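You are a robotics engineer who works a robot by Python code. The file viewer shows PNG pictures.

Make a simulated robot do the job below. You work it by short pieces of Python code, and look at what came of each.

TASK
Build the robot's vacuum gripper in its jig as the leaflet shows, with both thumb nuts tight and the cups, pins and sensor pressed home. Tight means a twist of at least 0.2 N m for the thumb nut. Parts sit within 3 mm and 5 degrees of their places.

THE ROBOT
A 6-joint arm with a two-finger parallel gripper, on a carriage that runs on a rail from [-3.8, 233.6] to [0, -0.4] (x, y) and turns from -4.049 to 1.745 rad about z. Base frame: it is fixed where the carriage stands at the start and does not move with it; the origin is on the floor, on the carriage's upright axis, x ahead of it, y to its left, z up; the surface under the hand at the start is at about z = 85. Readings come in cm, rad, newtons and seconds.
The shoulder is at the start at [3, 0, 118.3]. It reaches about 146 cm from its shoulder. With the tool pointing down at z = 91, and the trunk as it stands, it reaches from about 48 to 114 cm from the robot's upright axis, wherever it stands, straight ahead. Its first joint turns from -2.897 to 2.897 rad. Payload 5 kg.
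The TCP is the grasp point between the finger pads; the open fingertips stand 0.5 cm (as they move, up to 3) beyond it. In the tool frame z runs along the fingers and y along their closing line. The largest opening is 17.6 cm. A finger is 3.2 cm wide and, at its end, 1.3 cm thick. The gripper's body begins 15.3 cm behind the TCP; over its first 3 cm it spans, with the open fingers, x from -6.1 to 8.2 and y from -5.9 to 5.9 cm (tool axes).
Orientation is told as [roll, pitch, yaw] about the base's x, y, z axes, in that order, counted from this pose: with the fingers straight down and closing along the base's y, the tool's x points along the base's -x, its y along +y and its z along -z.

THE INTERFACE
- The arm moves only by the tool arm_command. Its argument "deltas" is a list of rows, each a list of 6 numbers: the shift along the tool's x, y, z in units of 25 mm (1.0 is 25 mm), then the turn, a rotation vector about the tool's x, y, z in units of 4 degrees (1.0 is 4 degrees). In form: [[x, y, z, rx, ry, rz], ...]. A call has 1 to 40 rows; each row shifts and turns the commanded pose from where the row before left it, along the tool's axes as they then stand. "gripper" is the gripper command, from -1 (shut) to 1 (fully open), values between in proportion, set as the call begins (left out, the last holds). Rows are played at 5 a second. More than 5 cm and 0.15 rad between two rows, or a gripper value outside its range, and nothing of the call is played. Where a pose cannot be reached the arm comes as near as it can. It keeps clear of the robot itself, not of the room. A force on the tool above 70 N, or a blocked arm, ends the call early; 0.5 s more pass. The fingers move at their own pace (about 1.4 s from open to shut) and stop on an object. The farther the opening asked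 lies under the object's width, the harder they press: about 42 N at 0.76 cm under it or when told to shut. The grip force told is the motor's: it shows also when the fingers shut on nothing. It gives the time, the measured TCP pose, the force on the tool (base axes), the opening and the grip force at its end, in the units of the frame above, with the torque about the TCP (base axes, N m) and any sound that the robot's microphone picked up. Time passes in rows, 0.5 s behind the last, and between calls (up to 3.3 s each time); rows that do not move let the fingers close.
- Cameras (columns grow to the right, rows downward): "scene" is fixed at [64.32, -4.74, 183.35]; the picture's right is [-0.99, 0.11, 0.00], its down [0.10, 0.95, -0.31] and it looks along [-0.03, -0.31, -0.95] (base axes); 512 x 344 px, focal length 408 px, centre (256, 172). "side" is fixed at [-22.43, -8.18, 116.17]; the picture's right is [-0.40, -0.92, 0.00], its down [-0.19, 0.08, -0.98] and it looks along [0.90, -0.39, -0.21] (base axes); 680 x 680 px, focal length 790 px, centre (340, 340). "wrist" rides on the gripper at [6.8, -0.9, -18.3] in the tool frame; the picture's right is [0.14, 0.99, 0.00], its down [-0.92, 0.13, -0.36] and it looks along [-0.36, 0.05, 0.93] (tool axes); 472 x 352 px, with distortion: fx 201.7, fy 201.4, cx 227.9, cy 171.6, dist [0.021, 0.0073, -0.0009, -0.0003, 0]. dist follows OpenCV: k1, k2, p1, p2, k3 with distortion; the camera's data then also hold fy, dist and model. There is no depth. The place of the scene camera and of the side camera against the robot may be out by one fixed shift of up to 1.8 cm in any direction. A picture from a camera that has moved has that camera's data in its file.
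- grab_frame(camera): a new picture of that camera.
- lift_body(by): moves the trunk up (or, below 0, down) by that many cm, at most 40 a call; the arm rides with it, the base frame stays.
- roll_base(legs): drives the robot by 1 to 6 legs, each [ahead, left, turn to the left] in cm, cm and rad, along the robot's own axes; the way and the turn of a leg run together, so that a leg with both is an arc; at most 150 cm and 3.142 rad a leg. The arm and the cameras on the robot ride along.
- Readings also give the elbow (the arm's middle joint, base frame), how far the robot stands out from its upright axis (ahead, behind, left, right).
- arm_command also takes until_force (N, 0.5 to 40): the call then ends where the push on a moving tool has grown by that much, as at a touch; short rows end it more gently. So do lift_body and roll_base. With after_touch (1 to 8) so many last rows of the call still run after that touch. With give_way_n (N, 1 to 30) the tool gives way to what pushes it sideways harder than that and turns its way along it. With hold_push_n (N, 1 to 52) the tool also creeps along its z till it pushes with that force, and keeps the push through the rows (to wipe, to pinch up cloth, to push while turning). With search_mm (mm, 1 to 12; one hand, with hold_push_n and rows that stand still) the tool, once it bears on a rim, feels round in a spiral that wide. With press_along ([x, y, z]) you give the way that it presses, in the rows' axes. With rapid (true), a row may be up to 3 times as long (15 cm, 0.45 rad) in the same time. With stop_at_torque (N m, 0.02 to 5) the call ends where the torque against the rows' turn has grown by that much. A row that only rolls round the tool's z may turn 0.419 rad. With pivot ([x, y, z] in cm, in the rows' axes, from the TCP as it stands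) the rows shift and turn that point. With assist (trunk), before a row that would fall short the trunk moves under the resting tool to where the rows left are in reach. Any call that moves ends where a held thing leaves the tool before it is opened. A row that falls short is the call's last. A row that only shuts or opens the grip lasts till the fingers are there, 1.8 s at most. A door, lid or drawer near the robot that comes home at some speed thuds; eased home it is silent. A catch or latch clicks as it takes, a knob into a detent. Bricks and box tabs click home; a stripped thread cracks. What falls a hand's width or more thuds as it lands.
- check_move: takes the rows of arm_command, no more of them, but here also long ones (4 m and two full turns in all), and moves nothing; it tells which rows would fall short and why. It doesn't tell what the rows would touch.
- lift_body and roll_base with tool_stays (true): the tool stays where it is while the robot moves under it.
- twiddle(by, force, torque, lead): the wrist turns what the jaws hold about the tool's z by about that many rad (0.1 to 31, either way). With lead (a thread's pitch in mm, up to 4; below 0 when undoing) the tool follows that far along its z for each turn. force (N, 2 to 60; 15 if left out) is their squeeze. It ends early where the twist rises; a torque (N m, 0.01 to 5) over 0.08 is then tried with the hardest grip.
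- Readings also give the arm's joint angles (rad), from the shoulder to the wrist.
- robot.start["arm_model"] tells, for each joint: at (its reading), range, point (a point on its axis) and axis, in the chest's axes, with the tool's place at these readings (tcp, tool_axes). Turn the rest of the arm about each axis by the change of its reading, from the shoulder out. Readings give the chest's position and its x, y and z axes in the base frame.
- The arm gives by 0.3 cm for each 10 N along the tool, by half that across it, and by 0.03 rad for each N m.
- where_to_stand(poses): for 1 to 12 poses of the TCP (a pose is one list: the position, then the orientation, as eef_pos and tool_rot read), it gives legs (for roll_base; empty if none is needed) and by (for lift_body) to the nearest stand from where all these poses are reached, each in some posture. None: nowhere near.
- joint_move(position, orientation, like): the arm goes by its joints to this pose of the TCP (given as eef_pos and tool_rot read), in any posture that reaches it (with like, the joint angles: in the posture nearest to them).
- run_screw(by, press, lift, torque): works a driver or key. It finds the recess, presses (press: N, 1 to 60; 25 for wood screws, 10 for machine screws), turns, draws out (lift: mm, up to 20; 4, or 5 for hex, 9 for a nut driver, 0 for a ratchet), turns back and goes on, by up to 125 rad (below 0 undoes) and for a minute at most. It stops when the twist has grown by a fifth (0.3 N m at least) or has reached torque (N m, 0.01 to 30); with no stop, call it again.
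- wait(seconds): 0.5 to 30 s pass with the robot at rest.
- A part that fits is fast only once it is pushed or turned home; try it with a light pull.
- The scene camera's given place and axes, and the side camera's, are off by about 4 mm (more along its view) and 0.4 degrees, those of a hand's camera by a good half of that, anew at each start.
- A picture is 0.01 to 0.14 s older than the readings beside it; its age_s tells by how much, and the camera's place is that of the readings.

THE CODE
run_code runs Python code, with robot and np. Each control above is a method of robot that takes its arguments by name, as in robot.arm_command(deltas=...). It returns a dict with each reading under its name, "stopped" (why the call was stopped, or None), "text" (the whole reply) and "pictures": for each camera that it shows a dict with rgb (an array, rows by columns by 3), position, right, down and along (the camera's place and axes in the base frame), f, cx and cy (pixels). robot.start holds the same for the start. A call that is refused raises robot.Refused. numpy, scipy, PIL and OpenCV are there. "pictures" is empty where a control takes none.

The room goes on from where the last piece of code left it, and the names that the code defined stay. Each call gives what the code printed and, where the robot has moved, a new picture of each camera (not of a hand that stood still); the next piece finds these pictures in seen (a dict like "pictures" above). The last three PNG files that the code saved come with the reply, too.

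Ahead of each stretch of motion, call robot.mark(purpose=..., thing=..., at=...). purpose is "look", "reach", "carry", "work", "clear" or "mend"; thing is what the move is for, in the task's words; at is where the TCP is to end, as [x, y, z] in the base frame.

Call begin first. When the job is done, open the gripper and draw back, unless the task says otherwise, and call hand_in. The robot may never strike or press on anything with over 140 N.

Request:
begin()

```text
The code runs in /workdir/runs/start0.
time: 0.0
eef_pos: [66.49, -55.29, 115.05]
tool_rot: [-0.001, -0.001, 0.002]
wrist_force: [-1.1, -0.2, 0.4]
ft_torque: [0.02, 0.0, 0.0]
finger_gap: 17.63
gripper_force: 0.1
joint angles: [0.717, 0.621, 0.0, 1.485, 0.0, 1.035, -0.717]
elbow: [34.32, -27.41, 168.31]
trunk travel left (down, up): [-15.0, 20.0]
robot x, y, heading: [0.35, -0.04, -0.006]
stands out: [73.4, 24.7, 256.8, 67.3]
chest position: [0.01, 0.01, 118.34]
chest axes: [[1.0, 0.0, 0.0], [0.0, 1.0, 0.0], [0.0, 0.0, 1.0]]
at 0 s; pictures: scene, wrist, side
```

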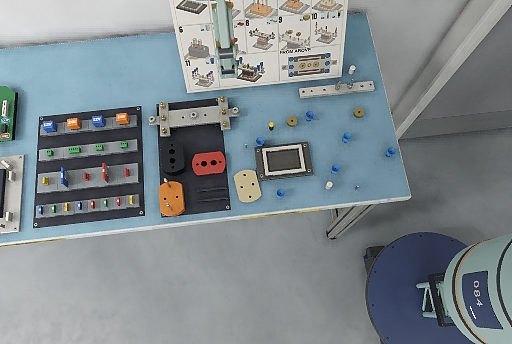

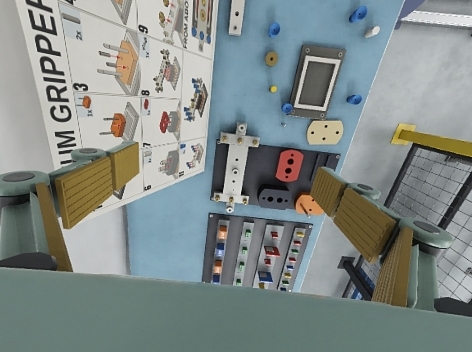

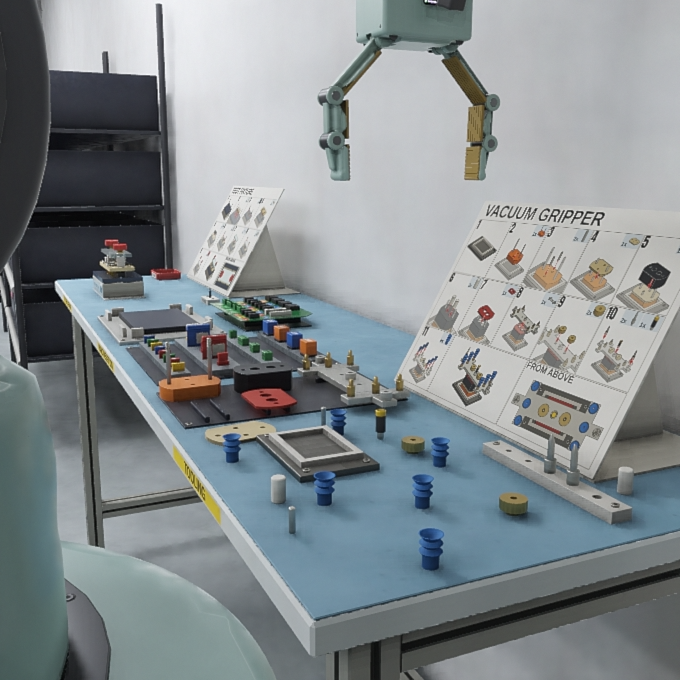

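```python
import cv2, os
from PIL import Image
print(robot.start.keys())
for k,v in robot.start.items():
    if k not in('pictures','text'): print(k,v)
P=robot.start['pictures']
for c in P:
    print(c,{k:(v if k!='rgb' else v.shape) for k,v in P[c].items()})
def crop(img,x0,y0,x1,y1,s,name):
    im=Image.fromarray(np.asarray(img).astype(np.uint8)).crop((x0,y0,x1,y1))
    im=im.resize((int((x1-x0)*s),int((y1-y0)*s)),Image.LANCZOS)
    im.save(name)
crop(P['side']['rgb'],390,190,680,490,4,'a.png')
crop(P['wrist']['rgb'],20,0,240,210,5,'b.png')
crop(P['scene']['rgb'],140,0,420,230,4.5,'c.png')
print(os.getcwd())
```

```text
dict_keys(['stopped', 'text', 'time', 'eef_pos', 'tool_rot', 'wrist_force', 'ft_torque', 'finger_gap', 'gripper_force', 'joint angles', 'elbow', 'trunk travel left (down, up)', 'robot x, y, heading', 'stands out', 'chest position', 'chest axes', 'pictures', 'arm_model'])
stopped None
time 0.0
eef_pos [66.49, -55.29, 115.05]
tool_rot [-0.001, -0.001, 0.002]
wrist_force [-1.1, -0.2, 0.4]
ft_torque [0.02, 0.0, 0.0]
finger_gap 17.63
gripper_force 0.1
joint angles [0.717, 0.621, 0.0, 1.485, 0.0, 1.035, -0.717]
elbow [34.32, -27.41, 168.31]
trunk travel left (down, up) [-15.0, 20.0]
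robot x, y, heading [0.35, -0.04, -0.006]
stands out [73.4, 24.7, 256.8, 67.3]
chest position [0.01, 0.01, 118.34]
chest axes [[1.0, 0.0, 0.0], [0.0, 1.0, 0.0], [0.0, 0.0, 1.0]]
arm_model {'at': [0.71716, 0.62099, 0.0, 1.4858, 0.0, 1.03463, -0.71716], 'range': [[-2.86234, 2.86234], [-1.46608, 2.05949], [0.0, 0.0], [0.03491, 2.56563], [-2.86234, 2.86234], [-2.00713, 2.00713], [-3.00197, 3.00197]], 'point': [[3.0, 0.0, -17.8], [3.0, 0.0, 0.0], [11.55, -7.45, 15.85], [34.24, -27.25, 50.22], [45.73, -37.26, 46.4], [66.46, -55.34, 30.06], [66.46, -55.34, 23.06]], 'axis': [[0.0, 0.0, -1.0], [0.6572, 0.7537, 0.0], [0.0, 0.0, 0.0], [0.6572, 0.7537, 0.0], [0.648, -0.565, -0.5107], [0.6572, 0.7537, -0.0001], [0.0, -0.0001, -1.0]], 'slides': [False, False, False, False, False, False, False], 'tcp': [66.46, -55.34, -3.24], 'tool_axes': [[-1.0, 0.0, 0.0], [0.0, 1.0, -0.0001], [0.0, -0.0001, -1.0]]}
scene {'position': array([ 64.32,  -4.74, 183.35]), 'right': array([-0.9942,  0.1075,  0.    ]), 'down': array([ 0.1022,  0.9452, -0.3101]), 'along': array([-0.0333, -0.3083, -0.9507]), 'f': 408.2, 'cx': 256.0, 'cy': 172.0, 'age_s': 0.026, 'rgb': (344, 512, 3)}
wrist {'position': array([ 59.69, -56.12, 133.32]), 'right': array([-1.383e-01,  9.904e-01, -2.000e-04]), 'down': array([0.9233, 0.1291, 0.3618]), 'along': array([ 0.3584,  0.0499, -0.9322]), 'f': 201.7, 'cx': 227.9, 'cy': 171.6, 'fy': 201.4, 'dist': array([ 0.021 ,  0.0073, -0.0009, -0.0003,  0.    ]), 'model': 'radial', 'age_s': 0.025, 'rgb': (352, 472, 3)}
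side {'position': array([-22.43,  -8.18, 116.17]), 'right': array([-0.3978, -0.9175,  0.    ]), 'down': array([-0.1901,  0.0824, -0.9783]), 'along': array([ 0.8976, -0.3892, -0.2072]), 'f': 790.3, 'cx': 340.0, 'cy': 340.0, 'age_s': 0.026, 'rgb': (680, 680, 3)}
/workdir/runs/start0
at 0 s; pictures: a.png, b.png, c.png
```

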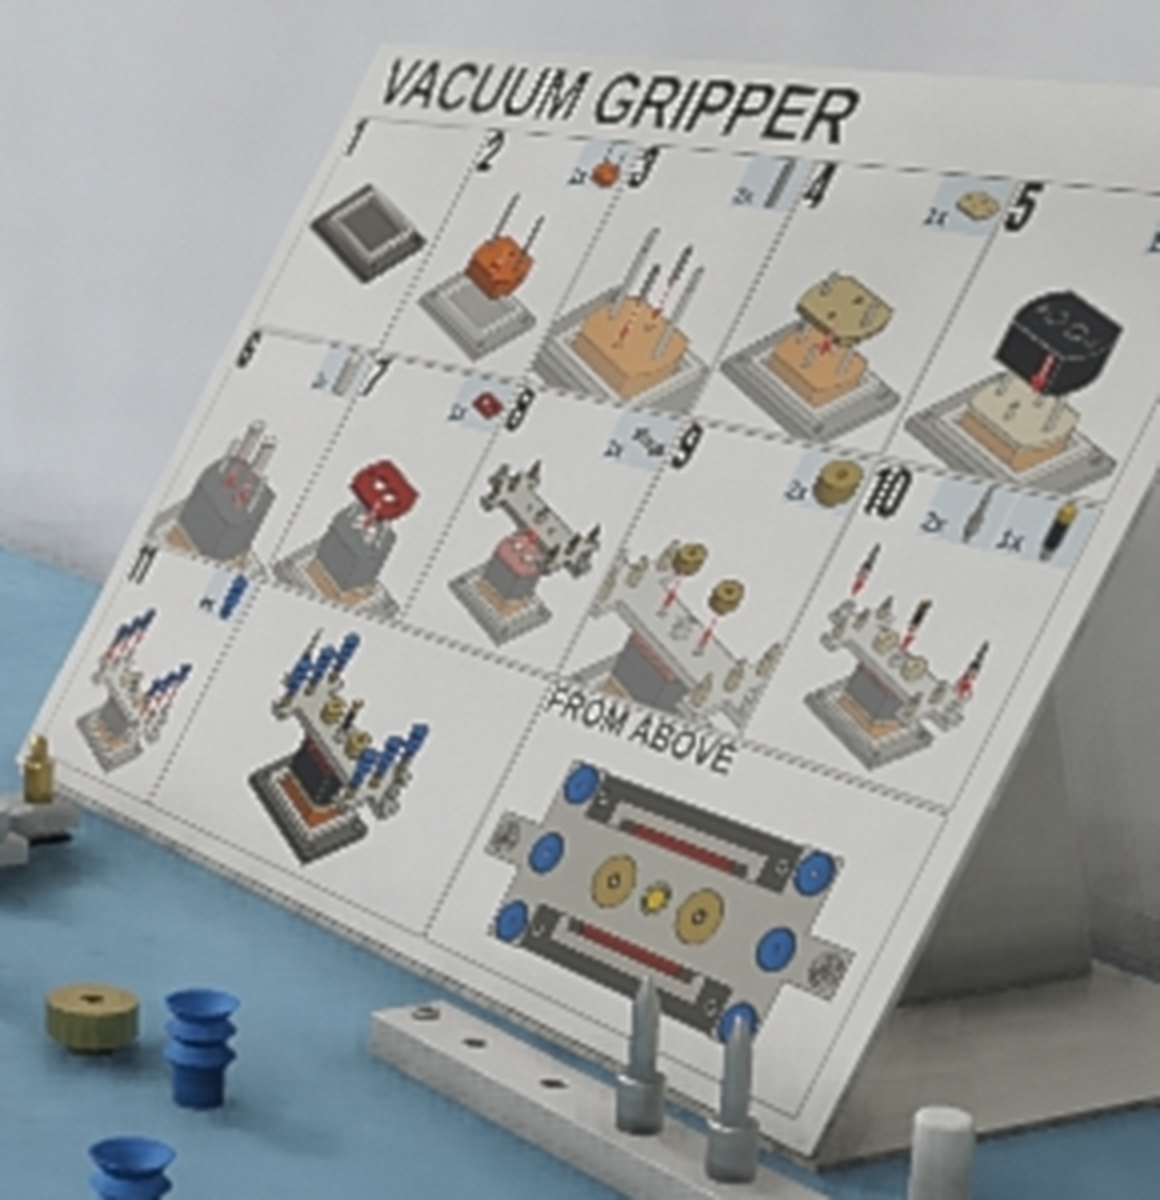

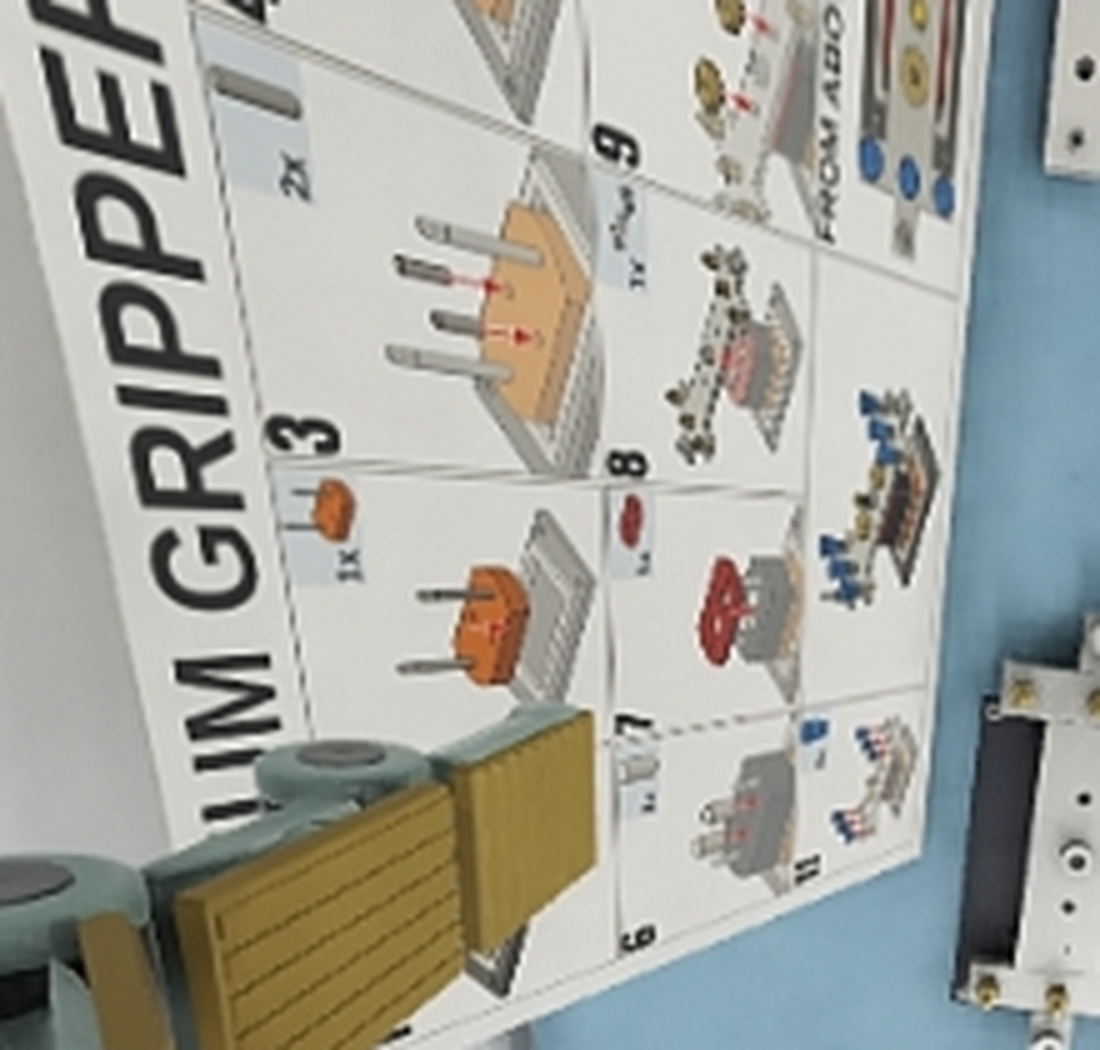

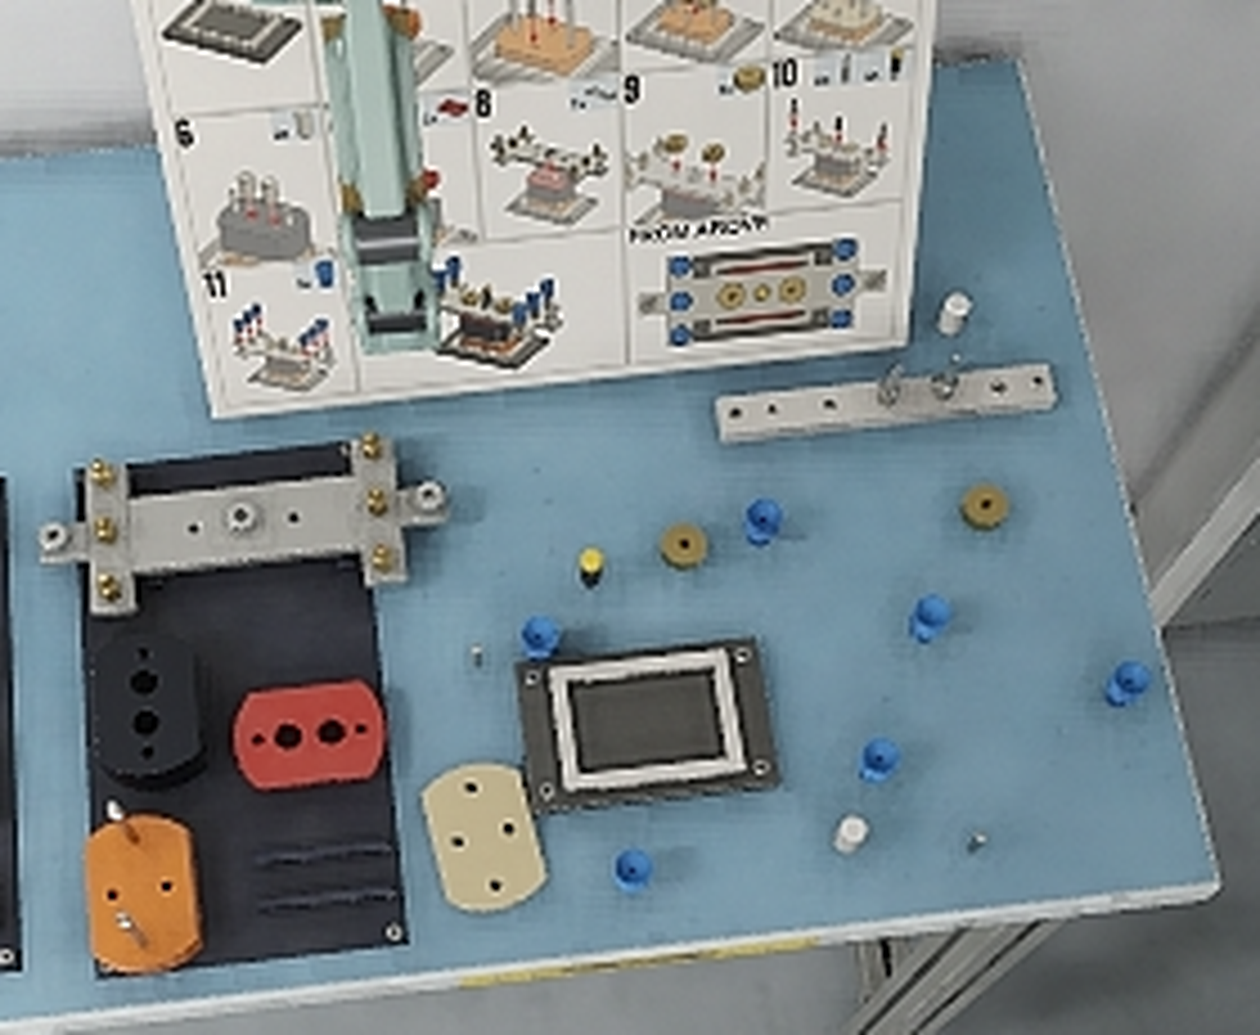

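```python
def grab(cam,n=1):
    ims=[]
    for i in range(n):
        r=robot.grab_frame(camera=cam)
        p=r['pictures'][cam]
        ims.append(np.asarray(p['rgb']).astype(np.float32))
    q=dict(p); q['rgb']=np.mean(ims,0)
    return q
S0=grab('side',6); C0=grab('scene',6); W0=grab('wrist',6)
print(np.abs(S0['rgb']-P['side']['rgb']).mean(),np.abs(C0['rgb']-P['scene']['rgb']).mean(),np.abs(W0['rgb']-P['wrist']['rgb']).mean())
def crop(img,x0,y0,x1,y1,s,name,gamma=1.0):
    a=np.clip(np.asarray(img).astype(np.float32),0,255)
    if gamma!=1: a=255*(a/255)**gamma
    a=a[y0:y1,x0:x1]
    a=cv2.resize(a,None,fx=s,fy=s,interpolation=cv2.INTER_CUBIC)
    Image.fromarray(np.clip(a,0,255).astype(np.uint8)).save(name)
crop(S0['rgb'],140,320,420,500,5,'a.png')
crop(S0['rgb'],250,400,660,590,3.5,'b.png')
crop(W0['rgb'],200,0,400,230,5,'c.png')
```

```text
0.65703434 0.66097647 3.6056728
at 0 s; pictures: a.png, b.png, c.png
```

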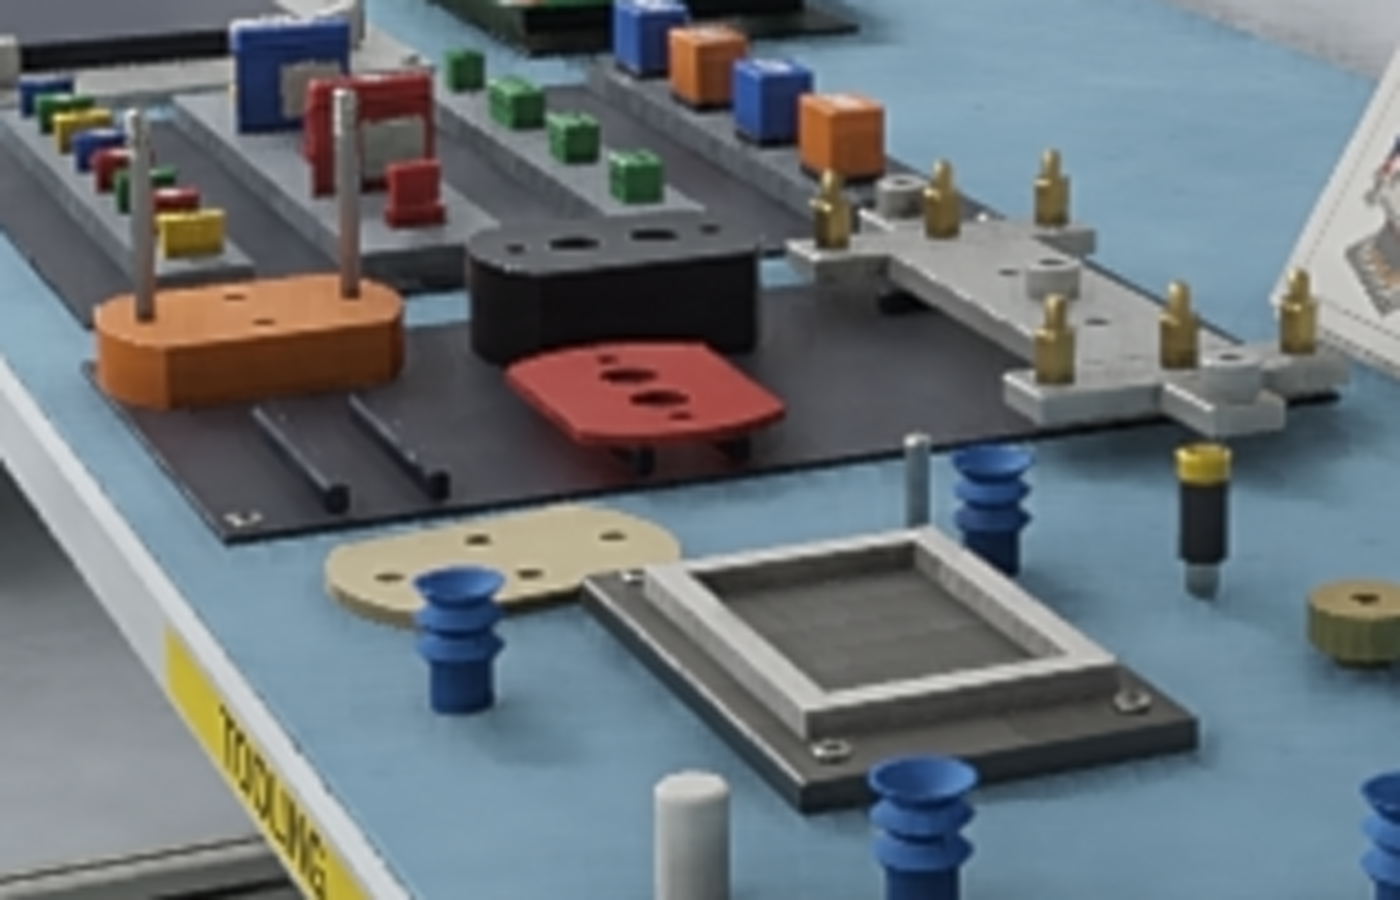

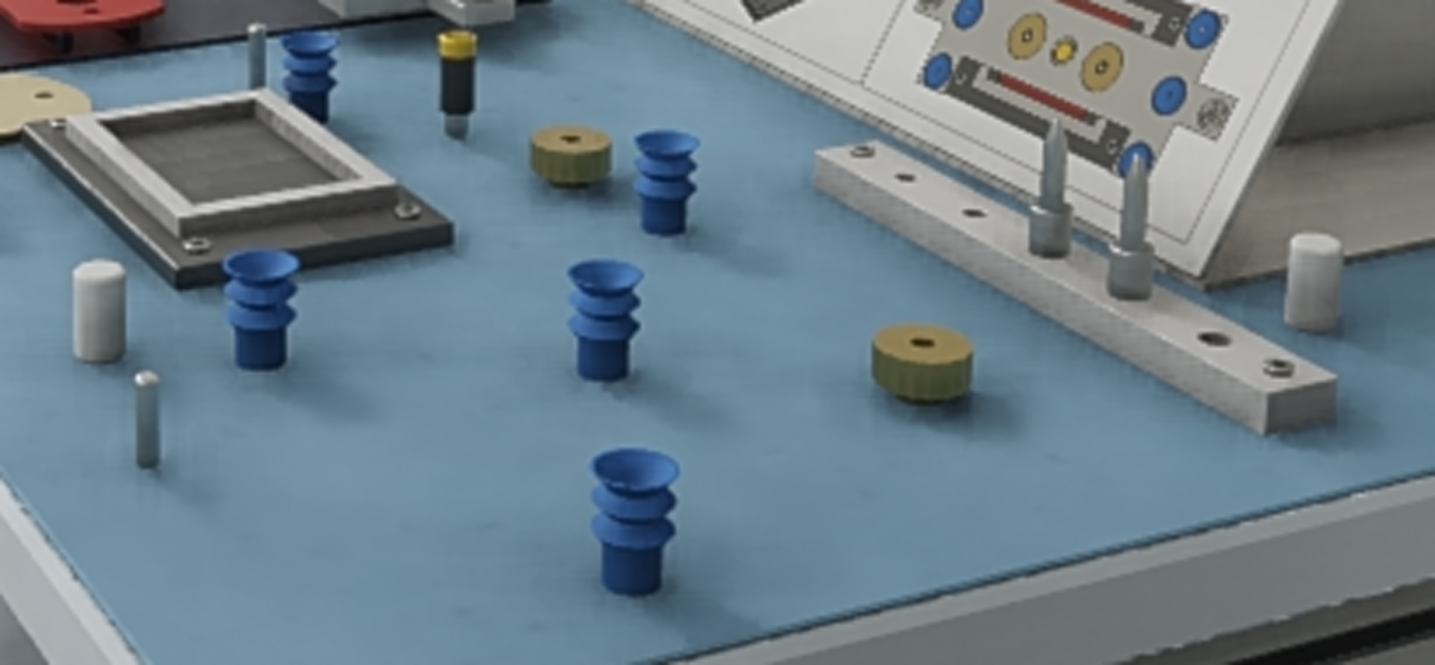

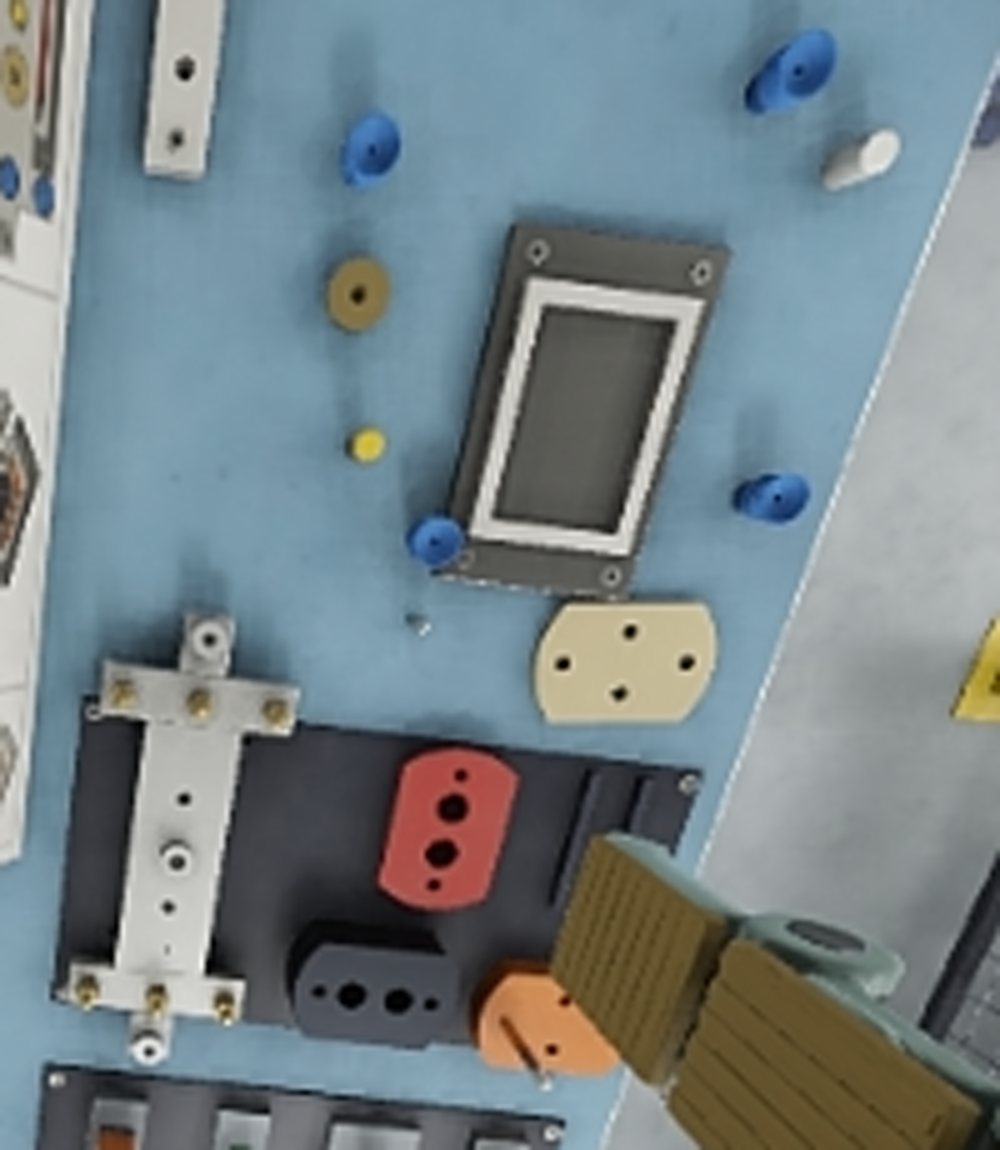

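```python
from scipy.spatial.transform import Rotation as Rot
from scipy.optimize import least_squares
def camR(c): return np.array([c['right'],c['down'],c['along']],float)
def Kof(c): return np.array([[c['f'],0,c['cx']],[0,c.get('fy',c['f']),c['cy']],[0,0,1.]])
def proj(c,X):
    X=np.atleast_2d(np.asarray(X,float)); q=(X-np.asarray(c['position']))@camR(c).T
    x=q[:,0]/q[:,2]; y=q[:,1]/q[:,2]
    if 'dist' in c:
        k1,k2,p1,p2,k3=c['dist']; r2=x*x+y*y; g=1+k1*r2+k2*r2*r2+k3*r2**3
        x,y=x*g+2*p1*x*y+p2*(r2+2*x*x), y*g+p1*(r2+2*y*y)+2*p2*x*y
    return np.c_[c['f']*x+c['cx'],c.get('fy',c['f'])*y+c['cy']]
def ray(c,uv):
    uv=np.atleast_2d(np.asarray(uv,float))
    if 'dist' in c:
        n=cv2.undistortPointsIter(uv.reshape(-1,1,2),Kof(c),np.asarray(c['dist'],float),None,None,(3,50,1e-10)).reshape(-1,2) if hasattr(cv2,'undistortPointsIter') else cv2.undistortPoints(uv.reshape(-1,1,2),Kof(c),np.asarray(c['dist'],float)).reshape(-1,2)
    else: n=(uv-[c['cx'],c['cy']])/c['f']
    d=np.c_[n,np.ones(len(n))]@camR(c)
    return d/np.linalg.norm(d,axis=1,keepdims=True)
def onz(c,uv,z):
    d=ray(c,uv); p=np.asarray(c['position'],float); t=(z-p[2])/d[:,2]
    return p+d*t[:,None]
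def tri(obs):
    A=np.zeros((3,3)); b=np.zeros(3)
    for c,uv in obs:
        d=ray(c,uv)[0]; M=np.eye(3)-np.outer(d,d); A+=M; b+=M@np.asarray(c['position'],float)
    X=np.linalg.solve(A,b)
    return X,[np.round(proj(c,X)[0]-uv,2) for c,uv in obs]
# leaflet rectification, from side camera
src=np.float32([[390+380/4,190+45/4],[390+20/4,190+760/4],[390+808/4,190+1160/4],[390+1085/4,190+505/4]])
# use grid lines: corners of the grid
g=np.float32([[390+345/4,190+118/4],[390+45/4,190+745/4],[390+795/4,190+1118/4],[390+1000/4,190+178/4]])
img=S0['rgb']
H=cv2.getPerspectiveTransform(np.float32([[390+345/4,190+118/4],[390+45/4,190+745/4],[390+795/4,190+1118/4],[390+1093/4,190+505/4]]),np.float32([[50,50],[50,1100],[1550,1100],[1550,400]]))
out=cv2.warpPerspective(img,H,(1600,1150),flags=cv2.INTER_CUBIC)
Image.fromarray(np.clip(out,0,255).astype(np.uint8)).save('a.png')
crop(C0['rgb'],175,0,355,95,8,'b.png')
```

```text
at 0 s; pictures: a.png, b.png
```

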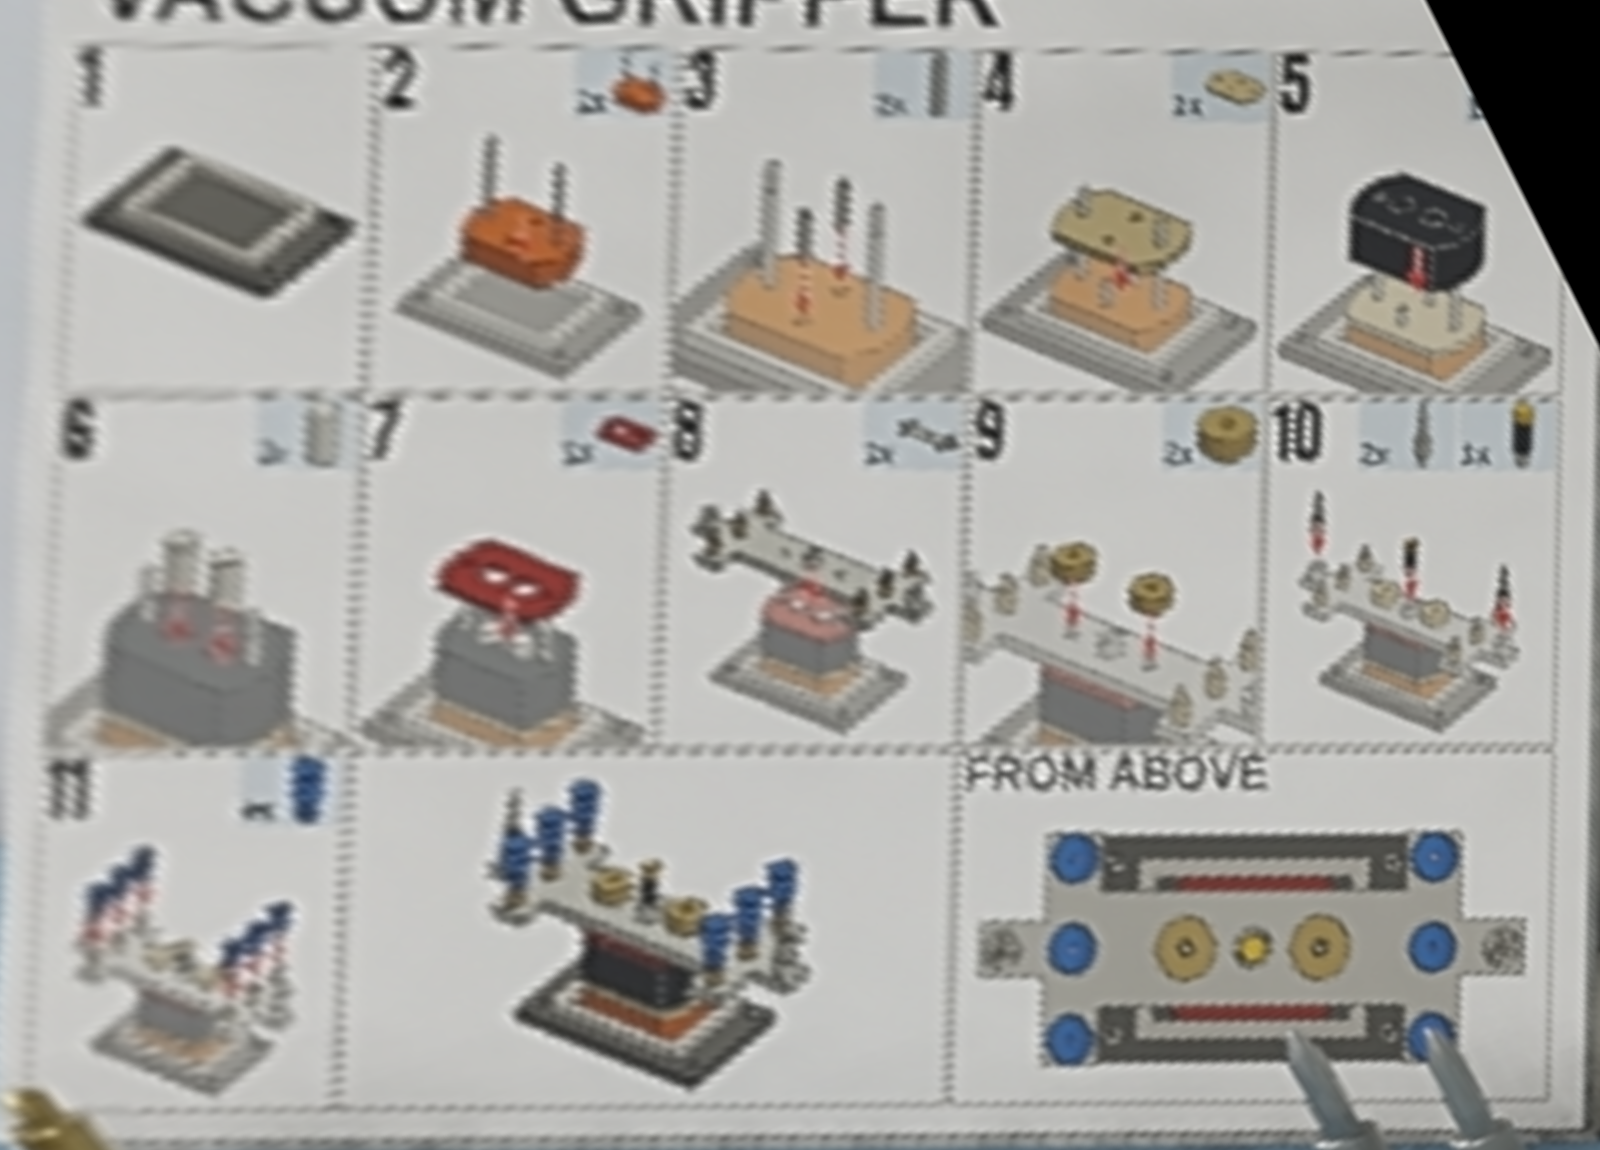

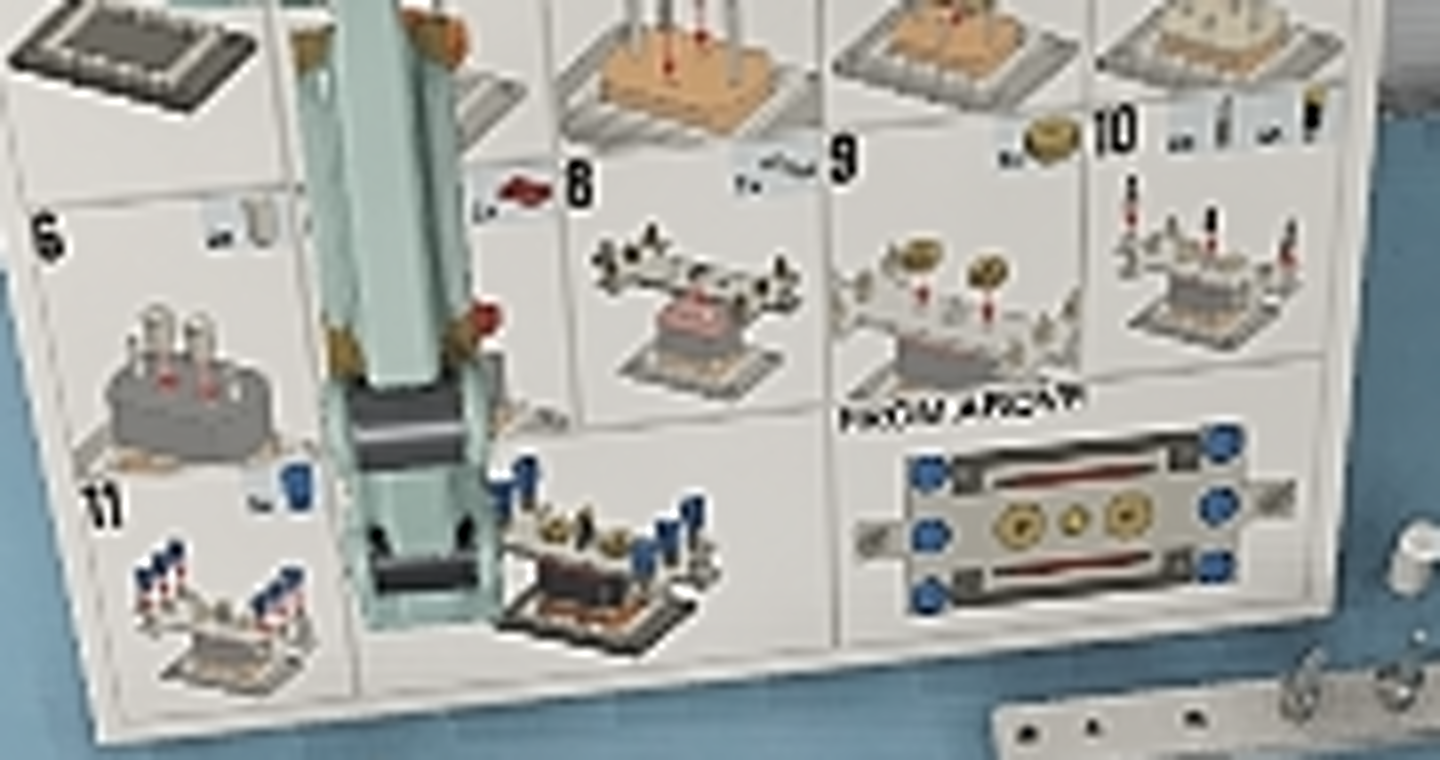

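```python
def U(x0,y0,s): return lambda X,Y: np.array([x0+(X+0.5)/s-0.5,y0+(Y+0.5)/s-0.5])
sa=U(140,320,5); sb=U(250,400,3.5); w=U(200,0,5); sc=U(140,0,4.5)
pts={
'cream_h1':dict(S=sa(612,537),W=w(563,663),C=sc(471,787)),
'cream_h2':dict(S=sa(390,578),W=w(686,663),C=sc(495,885)),
'cream_d1':dict(S=sa(478,540),W=w(619,693),C=sc(458,842)),
'cream_d2':dict(S=sa(529,574),W=w(630,632),C=sc(508,828)),
'red_h1':dict(S=sa(608,359),W=w(433,885),C=sc(258,739)),
'red_h2':dict(S=sa(680,416),W=w(461,776),C=sc(361,729)),
'red_b1':dict(S=sa(628,376),W=w(442,853),C=sc(288,736)),
'red_b2':dict(S=sa(657,399),W=w(453,807),C=sc(331,732)),
'blk_h1':dict(S=sa(709,229),W=w(319,991),C=sc(143,654)),
'blk_h2':dict(S=sa(515,248),W=w(431,1004),C=sc(147,752)),
'blk_b1':dict(S=sa(654,235),W=w(352,995),C=sc(144,681)),
'blk_b2':dict(S=sa(573,243),W=w(398,1001),C=sc(146,723)),
'fr_h1':dict(S=sa(1009,272),W=w(168,907),C=sc(194,528)),
'fr_h2':dict(S=sa(1096,321),W=w(184,799),C=sc(293,518)),
'fr_c':dict(S=sa(1051,263),W=w(176,862),C=sc(241,516)),
'fr_p1':dict(S=sa(902,182),W=w(148,1051),C=sc(52,536)),
'fr_p2':dict(S=sa(1229,357),W=w(209,640),C=sc(429,495)),
'nut1':dict(S=sb(571,138),W=w(358,294),C=sc(685,544)),
'nut2':dict(S=sb(922,343),C=sc(986,504)),
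'sensor':dict(S=sb(457,37),W=w(367,445),C=sc(591,560)),
'jig_s1':dict(S=sa(831,748),W=w(701,272),C=sc(761,767)),
'jig_s2':dict(S=sa(1131,698),W=w(537,251),C=sc(742,655)),
'jig_s3':dict(S=sa(632,576),W=w(611,575),C=sc(546,791)),
'strip_s1':dict(S=sb(862,151),W=w(176,139),C=sc(735,412)),
'strip_h1':dict(S=sb(905,177),W=w(185,68),C=sc(772,409)),
'strip_s2':dict(S=sb(1278,366),C=sc(1037,381)),
'strip_h5':dict(S=sb(1214,339),C=sc(998,387)),
'mat_s1':dict(S=sa(242,518),W=w(688,784),C=sc(394,932)),
'or_d1':dict(S=sa(235,297),W=w(552,1049),C=sc(112,894)),
'or_d2':dict(S=sa(264,322),W=w(565,1001),C=sc(166,886)),
'or_t1':dict(S=sa(344,92),W=w(545,1083),C=sc(114,808)),
'or_t2':dict(S=sa(136,112),C=sc(123,920)),
'filt1':dict(S=sb(99,268),W=w(879,151),C=sc(852,829)),
'filt2':dict(S=sb(1315,241),C=sc(957,305)),
'dow1':dict(S=sb(257,27),W=w(424,627),C=sc(477,651)),
'dow2':dict(S=sb(147,375),C=sc(981,838)),
'cupA':dict(S=sb(309,39),W=w(434,541),C=sc(540,634)),
'cupB':dict(S=sb(666,140),W=w(374,146),C=sc(764,516)),
'cupC':dict(S=sb(260,262),W=w(806,63),C=sc(881,757)),
'cupD':dict(S=sb(605,272),C=sc(932,612)),
'cupE':dict(S=sb(635,463),C=sc(1131,679)),
'cupF':dict(S=sa(459,580),W=w(782,498),C=sc(633,867)),
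'pin1':dict(S=sb(1057,117),C=sc(897,367)),
'pin2':dict(S=sb(1138,153),C=sc(956,357)),
}
cams0={'S':S0,'W':W0,'C':C0}
def adj(c,p):
    d=dict(c); R=Rot.from_rotvec(p[3:6]).as_matrix()
    d['position']=np.asarray(c['position'])+p[:3]
    for k in('right','down','along'): d[k]=R@np.asarray(c[k])
    return d
names=list(pts)
X0=np.array([tri([(cams0[k],v) for k,v in pts[n].items()])[0] for n in names])
def res(p):
    cs={'S':adj(S0,np.r_[p[0:3]+p[18:21],p[3:6]]),'C':adj(C0,np.r_[p[6:9]+p[18:21],p[9:12]]),'W':adj(W0,p[12:18])}
    X=p[21:].reshape(-1,3); r=[]
    for i,n in enumerate(names):
        for k,v in pts[n].items(): r+=list((proj(cs[k],X[i])[0]-v)/0.3)
    r+=list(p[0:3]/0.4)+list(p[3:6]/0.007)+list(p[6:9]/0.4)+list(p[9:12]/0.007)+list(p[12:15]/0.2)+list(p[15:18]/0.004)+list(p[18:21]/1.0)
    return np.array(r)
sol=least_squares(res,np.r_[np.zeros(21),X0.ravel()],loss='soft_l1')
print(np.round(sol.x[:21],4),np.sqrt(np.mean(sol.fun**2)))
p=sol.x
Sx=adj(S0,np.r_[p[0:3]+p[18:21],p[3:6]]); Cx=adj(C0,np.r_[p[6:9]+p[18:21],p[9:12]]); Wx=adj(W0,p[12:18])
XP={n:p[21+3*i:24+3*i] for i,n in enumerate(names)}
cs={'S':Sx,'C':Cx,'W':Wx}
for n in names: print(n,np.round(XP[n],2),[ (k,np.round(proj(cs[k],XP[n])[0]-v,1).tolist()) for k,v in pts[n].items()])
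```

```text
[ 1.1180e-01  1.3300e-01 -1.6950e-01 -1.4000e-03  2.5000e-03 -1.9000e-03
  1.4100e-02 -6.9600e-02  6.6400e-02  3.4000e-03 -8.0000e-04  8.1000e-03
 -3.0800e-02 -1.4500e-02  2.2800e-02 -7.0000e-04  1.0000e-03  5.0000e-04
  1.1741e+00  3.8640e-01 -6.8710e-01] 0.4454589805298778
cream_h1 [ 65.41 -35.27  85.34] [('S', [0.0, -0.0]), ('W', [-0.0, 0.0]), ('C', [0.0, 0.1])]
cream_h2 [ 64.62 -29.6   85.32] [('S', [-0.1, -0.0]), ('W', [-0.1, -0.1]), ('C', [-0.0, -0.1])]
cream_d1 [ 66.42 -32.23  85.35] [('S', [-0.1, 0.0]), ('W', [-0.0, -0.0]), ('C', [-0.0, -0.1])]
cream_d2 [ 63.59 -32.65  85.34] [('S', [0.0, -0.1]), ('W', [-0.1, -0.0]), ('C', [0.1, 0.3])]
red_h1 [ 76.94 -38.93  86.36] [('S', [0.0, -0.0]), ('W', [0.0, -0.1]), ('C', [-0.1, 0.0])]
red_h2 [ 71.2  -38.98  86.33] [('S', [-0.1, -0.0]), ('W', [-0.0, -0.1]), ('C', [-0.0, -0.1])]
red_b1 [ 75.24 -38.92  86.34] [('S', [-0.0, -0.0]), ('W', [-0.1, 0.0]), ('C', [0.1, 0.1])]
red_b2 [ 72.84 -38.93  86.34] [('S', [0.1, 0.0]), ('W', [0.1, 0.2]), ('C', [0.1, 0.0])]
blk_h1 [ 82.77 -43.87  88.15] [('S', [0.0, -0.0]), ('W', [-0.0, -0.0]), ('C', [-0.0, 0.1])]
blk_h2 [ 82.73 -38.12  88.17] [('S', [0.0, -0.0]), ('W', [-0.1, 0.1]), ('C', [0.1, 0.1])]
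blk_b1 [ 82.76 -42.22  88.15] [('S', [0.0, -0.1]), ('W', [-0.2, -0.0]), ('C', [0.0, 0.3])]
blk_b2 [ 82.76 -39.81  88.14] [('S', [-0.0, -0.0]), ('W', [-0.1, -0.1]), ('C', [-0.0, 0.1])]
fr_h1 [ 79.84 -51.96  86.76] [('S', [0.1, 0.0]), ('W', [0.1, -0.0]), ('C', [-0.1, -0.0])]
fr_h2 [ 74.12 -52.06  86.72] [('S', [-0.0, 0.0]), ('W', [0.0, 0.1]), ('C', [0.1, -0.1])]
fr_c [ 77.01 -52.01  87.68] [('S', [0.0, 0.0]), ('W', [0.1, -0.0]), ('C', [-0.1, -0.1])]
fr_p1 [ 87.73 -51.84  87.72] [('S', [0.0, 0.1]), ('W', [0.2, 0.0]), ('C', [-0.0, -0.2])]
fr_p2 [ 66.26 -52.19  87.72] [('S', [0.1, -0.0]), ('W', [0.1, -0.1]), ('C', [-0.2, 0.1])]
nut1 [ 51.91 -48.35  86.35] [('S', [-0.0, 0.0]), ('W', [0.0, -0.2]), ('C', [-0.2, -0.0])]
nut2 [ 34.22 -49.03  86.32] [('S', [0.1, -0.0]), ('C', [-0.1, 0.3])]
sensor [ 57.5  -47.08  88.24] [('S', [-0.0, 0.0]), ('W', [0.1, 0.0]), ('C', [-0.0, -0.2])]
jig_s1 [ 49.31 -34.67  85.86] [('S', [0.0, -0.0]), ('W', [-0.0, -0.0]), ('C', [-0.1, 0.1])]
jig_s2 [ 49.44 -41.43  85.87] [('S', [-0.0, 0.0]), ('W', [0.0, 0.0]), ('C', [-0.0, -0.1])]
jig_s3 [ 61.28 -34.43  85.77] [('S', [0.2, 0.0]), ('W', [0.1, 0.3]), ('C', [0.1, 0.3])]
strip_s1 [ 47.78 -56.49  86.13] [('S', [0.1, -0.1]), ('W', [-0.1, 0.1]), ('C', [0.2, 0.4])]
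strip_h1 [ 45.52 -56.51  86.02] [('S', [0.0, -0.1]), ('W', [-0.2, 0.1]), ('C', [0.3, 0.4])]
strip_s2 [ 29.73 -56.8   86.15] [('S', [0.0, -0.0]), ('C', [-0.1, 0.2])]
strip_h5 [ 32.03 -56.75  85.99] [('S', [0.0, -0.0]), ('C', [-0.0, 0.1])]
mat_s1 [ 70.34 -27.47  85.34] [('S', [0.1, 0.0]), ('W', [0.1, -0.0]), ('C', [-0.1, 0.1])]
or_d1 [ 85.1  -30.7   86.94] [('S', [-0.0, -0.0]), ('W', [-0.2, 0.1]), ('C', [0.2, 0.0])]
or_d2 [ 82.2  -30.84  86.94] [('S', [-0.0, -0.0]), ('W', [-0.2, 0.1]), ('C', [0.1, 0.1])]
or_t1 [ 83.7  -33.64  92.8 ] [('S', [0.1, 0.1]), ('W', [0.1, 0.0]), ('C', [-0.0, -0.0])]
or_t2 [ 83.43 -27.84  92.79] [('S', [-0.2, 0.0]), ('C', [0.0, -0.6])]
filt1 [ 45.11 -30.25  87.35] [('S', [-0.1, -0.0]), ('W', [-0.2, -0.1]), ('C', [0.1, -0.0])]
filt2 [ 33.9  -61.79  87.28] [('S', [-0.0, 0.0]), ('C', [0.0, -0.1])]
dow1 [ 64.39 -42.72  87.18] [('S', [-0.2, 0.0]), ('W', [-0.1, -0.4]), ('C', [-0.1, -0.4])]
dow2 [ 38.26 -29.11  87.28] [('S', [-0.1, 0.0]), ('C', [0.0, -0.2])]
cupA [ 60.8  -43.18  87.7 ] [('S', [0.1, 0.1]), ('W', [0.5, 0.1]), ('C', [-0.1, -0.4])]
cupB [ 47.34 -49.06  87.65] [('S', [-0.1, 0.0]), ('W', [-0.1, -0.1]), ('C', [-0.0, -0.1])]
cupC [ 43.03 -34.07  87.68] [('S', [0.1, 0.0]), ('W', [0.2, 0.1]), ('C', [-0.1, -0.1])]
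cupD [ 38.82 -42.18  87.67] [('S', [0.0, -0.0]), ('C', [-0.0, 0.1])]
cupE [ 28.55 -37.16  87.73] [('S', [-0.0, 0.0]), ('C', [0.0, -0.1])]
cupF [ 57.21 -29.22  87.66] [('S', [0.1, 0.0]), ('W', [0.1, 0.0]), ('C', [-0.1, 0.0])]
pin1 [ 38.85 -56.71  90.  ] [('S', [-0.1, 0.1]), ('C', [0.1, -0.9])]
pin2 [ 35.46 -56.76  90.03] [('S', [-0.0, 0.0]), ('C', [0.0, -0.1])]
at 0 s; pictures: none, as the robot has not moved
```

```python
from PIL import ImageDraw
def ortho(c,x0,x1,y0,y1,z,s=60,gamma=1.0):
    # picture: x to the right, y up
    xs=x0+(np.arange(int((x1-x0)*s))+0.5)/s; ys=y1-(np.arange(int((y1-y0)*s))+0.5)/s
    X,Y=np.meshgrid(xs,ys)
    uv=proj(c,np.c_[X.ravel(),Y.ravel(),np.full(X.size,z)]).astype(np.float32)
    a=cv2.remap(np.asarray(c['rgb'],np.float32),uv[:,0].reshape(X.shape),uv[:,1].reshape(X.shape),cv2.INTER_CUBIC)
    a=np.clip(a,0,255)
    if gamma!=1: a=255*(a/255)**gamma
    return a
def orthoim(c,x0,x1,y0,y1,z,s=60,gamma=1.0,marks=(),grid=True):
    a=ortho(c,x0,x1,y0,y1,z,s,gamma); im=Image.fromarray(a.astype(np.uint8)); d=ImageDraw.Draw(im)
    if grid:
        for x in range(int(np.ceil(x0)),int(x1)+1):
            d.line([((x-x0)*s,0),((x-x0)*s,10)],fill=(255,255,0)); d.text(((x-x0)*s+2,10),str(x),fill=(255,255,0))
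        for y in range(int(np.ceil(y0)),int(np.floor(y1))+1):
            d.line([(0,(y1-y)*s),(10,(y1-y)*s)],fill=(255,255,0)); d.text((12,(y1-y)*s-5),str(y),fill=(255,255,0))
    for m in marks:
        u,v=(m[0]-x0)*s,(y1-m[1])*s
        if len(m)>2: r=m[2]*s; d.ellipse([u-r,v-r,u+r,v+r],outline=(255,0,255))
        d.line([(u-4,v),(u+4,v)],fill=(255,0,255)); d.line([(u,v-4),(u,v+4)],fill=(255,0,255))
    return im
def hcat(ims,name):
    W=sum(i.width for i in ims); Hh=max(i.height for i in ims); o=Image.new('RGB',(W,Hh)); x=0
    for i in ims: o.paste(i,(x,0)); x+=i.width
    if name: o.save(name)
    return o
def vcat(ims,name):
    W=max(i.width for i in ims); Hh=sum(i.height for i in ims); o=Image.new('RGB',(W,Hh)); y=0
    for i in ims: o.paste(i,(0,y)); y+=i.height
    if name: o.save(name)
    return o
# pocket rim corners
cor={'rim_in1':dict(S=sa(690,572),W=w(616,535),C=sc(577,776)),
'rim_in2':dict(S=sa(914,541),W=w(495,522),C=sc(567,681)),
'rim_in3':dict(S=sa(1069,654),W=w(543,305),C=sc(716,666)),
'rim_in4':dict(S=sa(825,693),W=w(676,321),C=sc(729,760)),
'leaf_bl':dict(S=sa(1272,301),W=w(21,858),C=sc(213,417)),
'leaf_br':dict(S=sb(1200,277),C=sc(907,345)),
}
for n in cor:
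    X,e=tri([(cs[k],v) for k,v in cor[n].items()]); XP[n]=X; print(n,np.round(X,2),e)
vcat([orthoim(Wx,47,64,-44,-32,86.5),orthoim(Cx,47,64,-44,-32,86.5)],'a.png')
vcat([orthoim(Wx,68,90,-46,-25,86.9,40),orthoim(Cx,68,90,-46,-25,86.9,40)],'b.png')
for nm,pp in [('cupE',[28.55,-37.16,89]),('dow2',[38.26,-29.11,88.5]),('or',[83.6,-30.7,88.5])]:
    print(nm,robot.where_to_stand(poses=[pp+[0,0,0]]))
```

```text
rim_in1 [ 59.52 -35.1   86.33] [array([-0.92,  0.  ]), array([-0.21, -0.06]), array([ 0.06, -0.24])]
rim_in2 [ 59.58 -40.59  86.39] [array([-0.77, -0.51]), array([-0.39, -0.67]), array([-0.3 ,  0.18])]
rim_in3 [ 51.2  -40.77  86.32] [array([-0.33,  0.26]), array([ 0.31, -0.76]), array([-0.54, -0.14])]
rim_in4 [ 51.13 -35.21  86.28] [array([-0.3 ,  0.37]), array([ 0.31, -0.31]), array([-0.28, -0.24])]
leaf_bl [ 78.64 -59.77  85.41] [array([-0.66, -0.24]), array([-0.26, -0.51]), array([-0.26,  0.  ])]
leaf_br [ 36.77 -60.45  85.39] [array([ 0.13, -0.08]), array([-0.03,  0.05])]
cupE {'stopped': None, 'text': 'legs: []\nby: 0.0', 'legs': [], 'by': 0.0, 'pictures': {}}
dow2 {'stopped': None, 'text': 'legs: []\nby: 0.0', 'legs': [], 'by': 0.0, 'pictures': {}}
or {'stopped': None, 'text': 'legs: []\nby: 0.0', 'legs': [], 'by': 0.0, 'pictures': {}}
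at 0 s; pictures: scene, wrist, side, a.png, b.png
```

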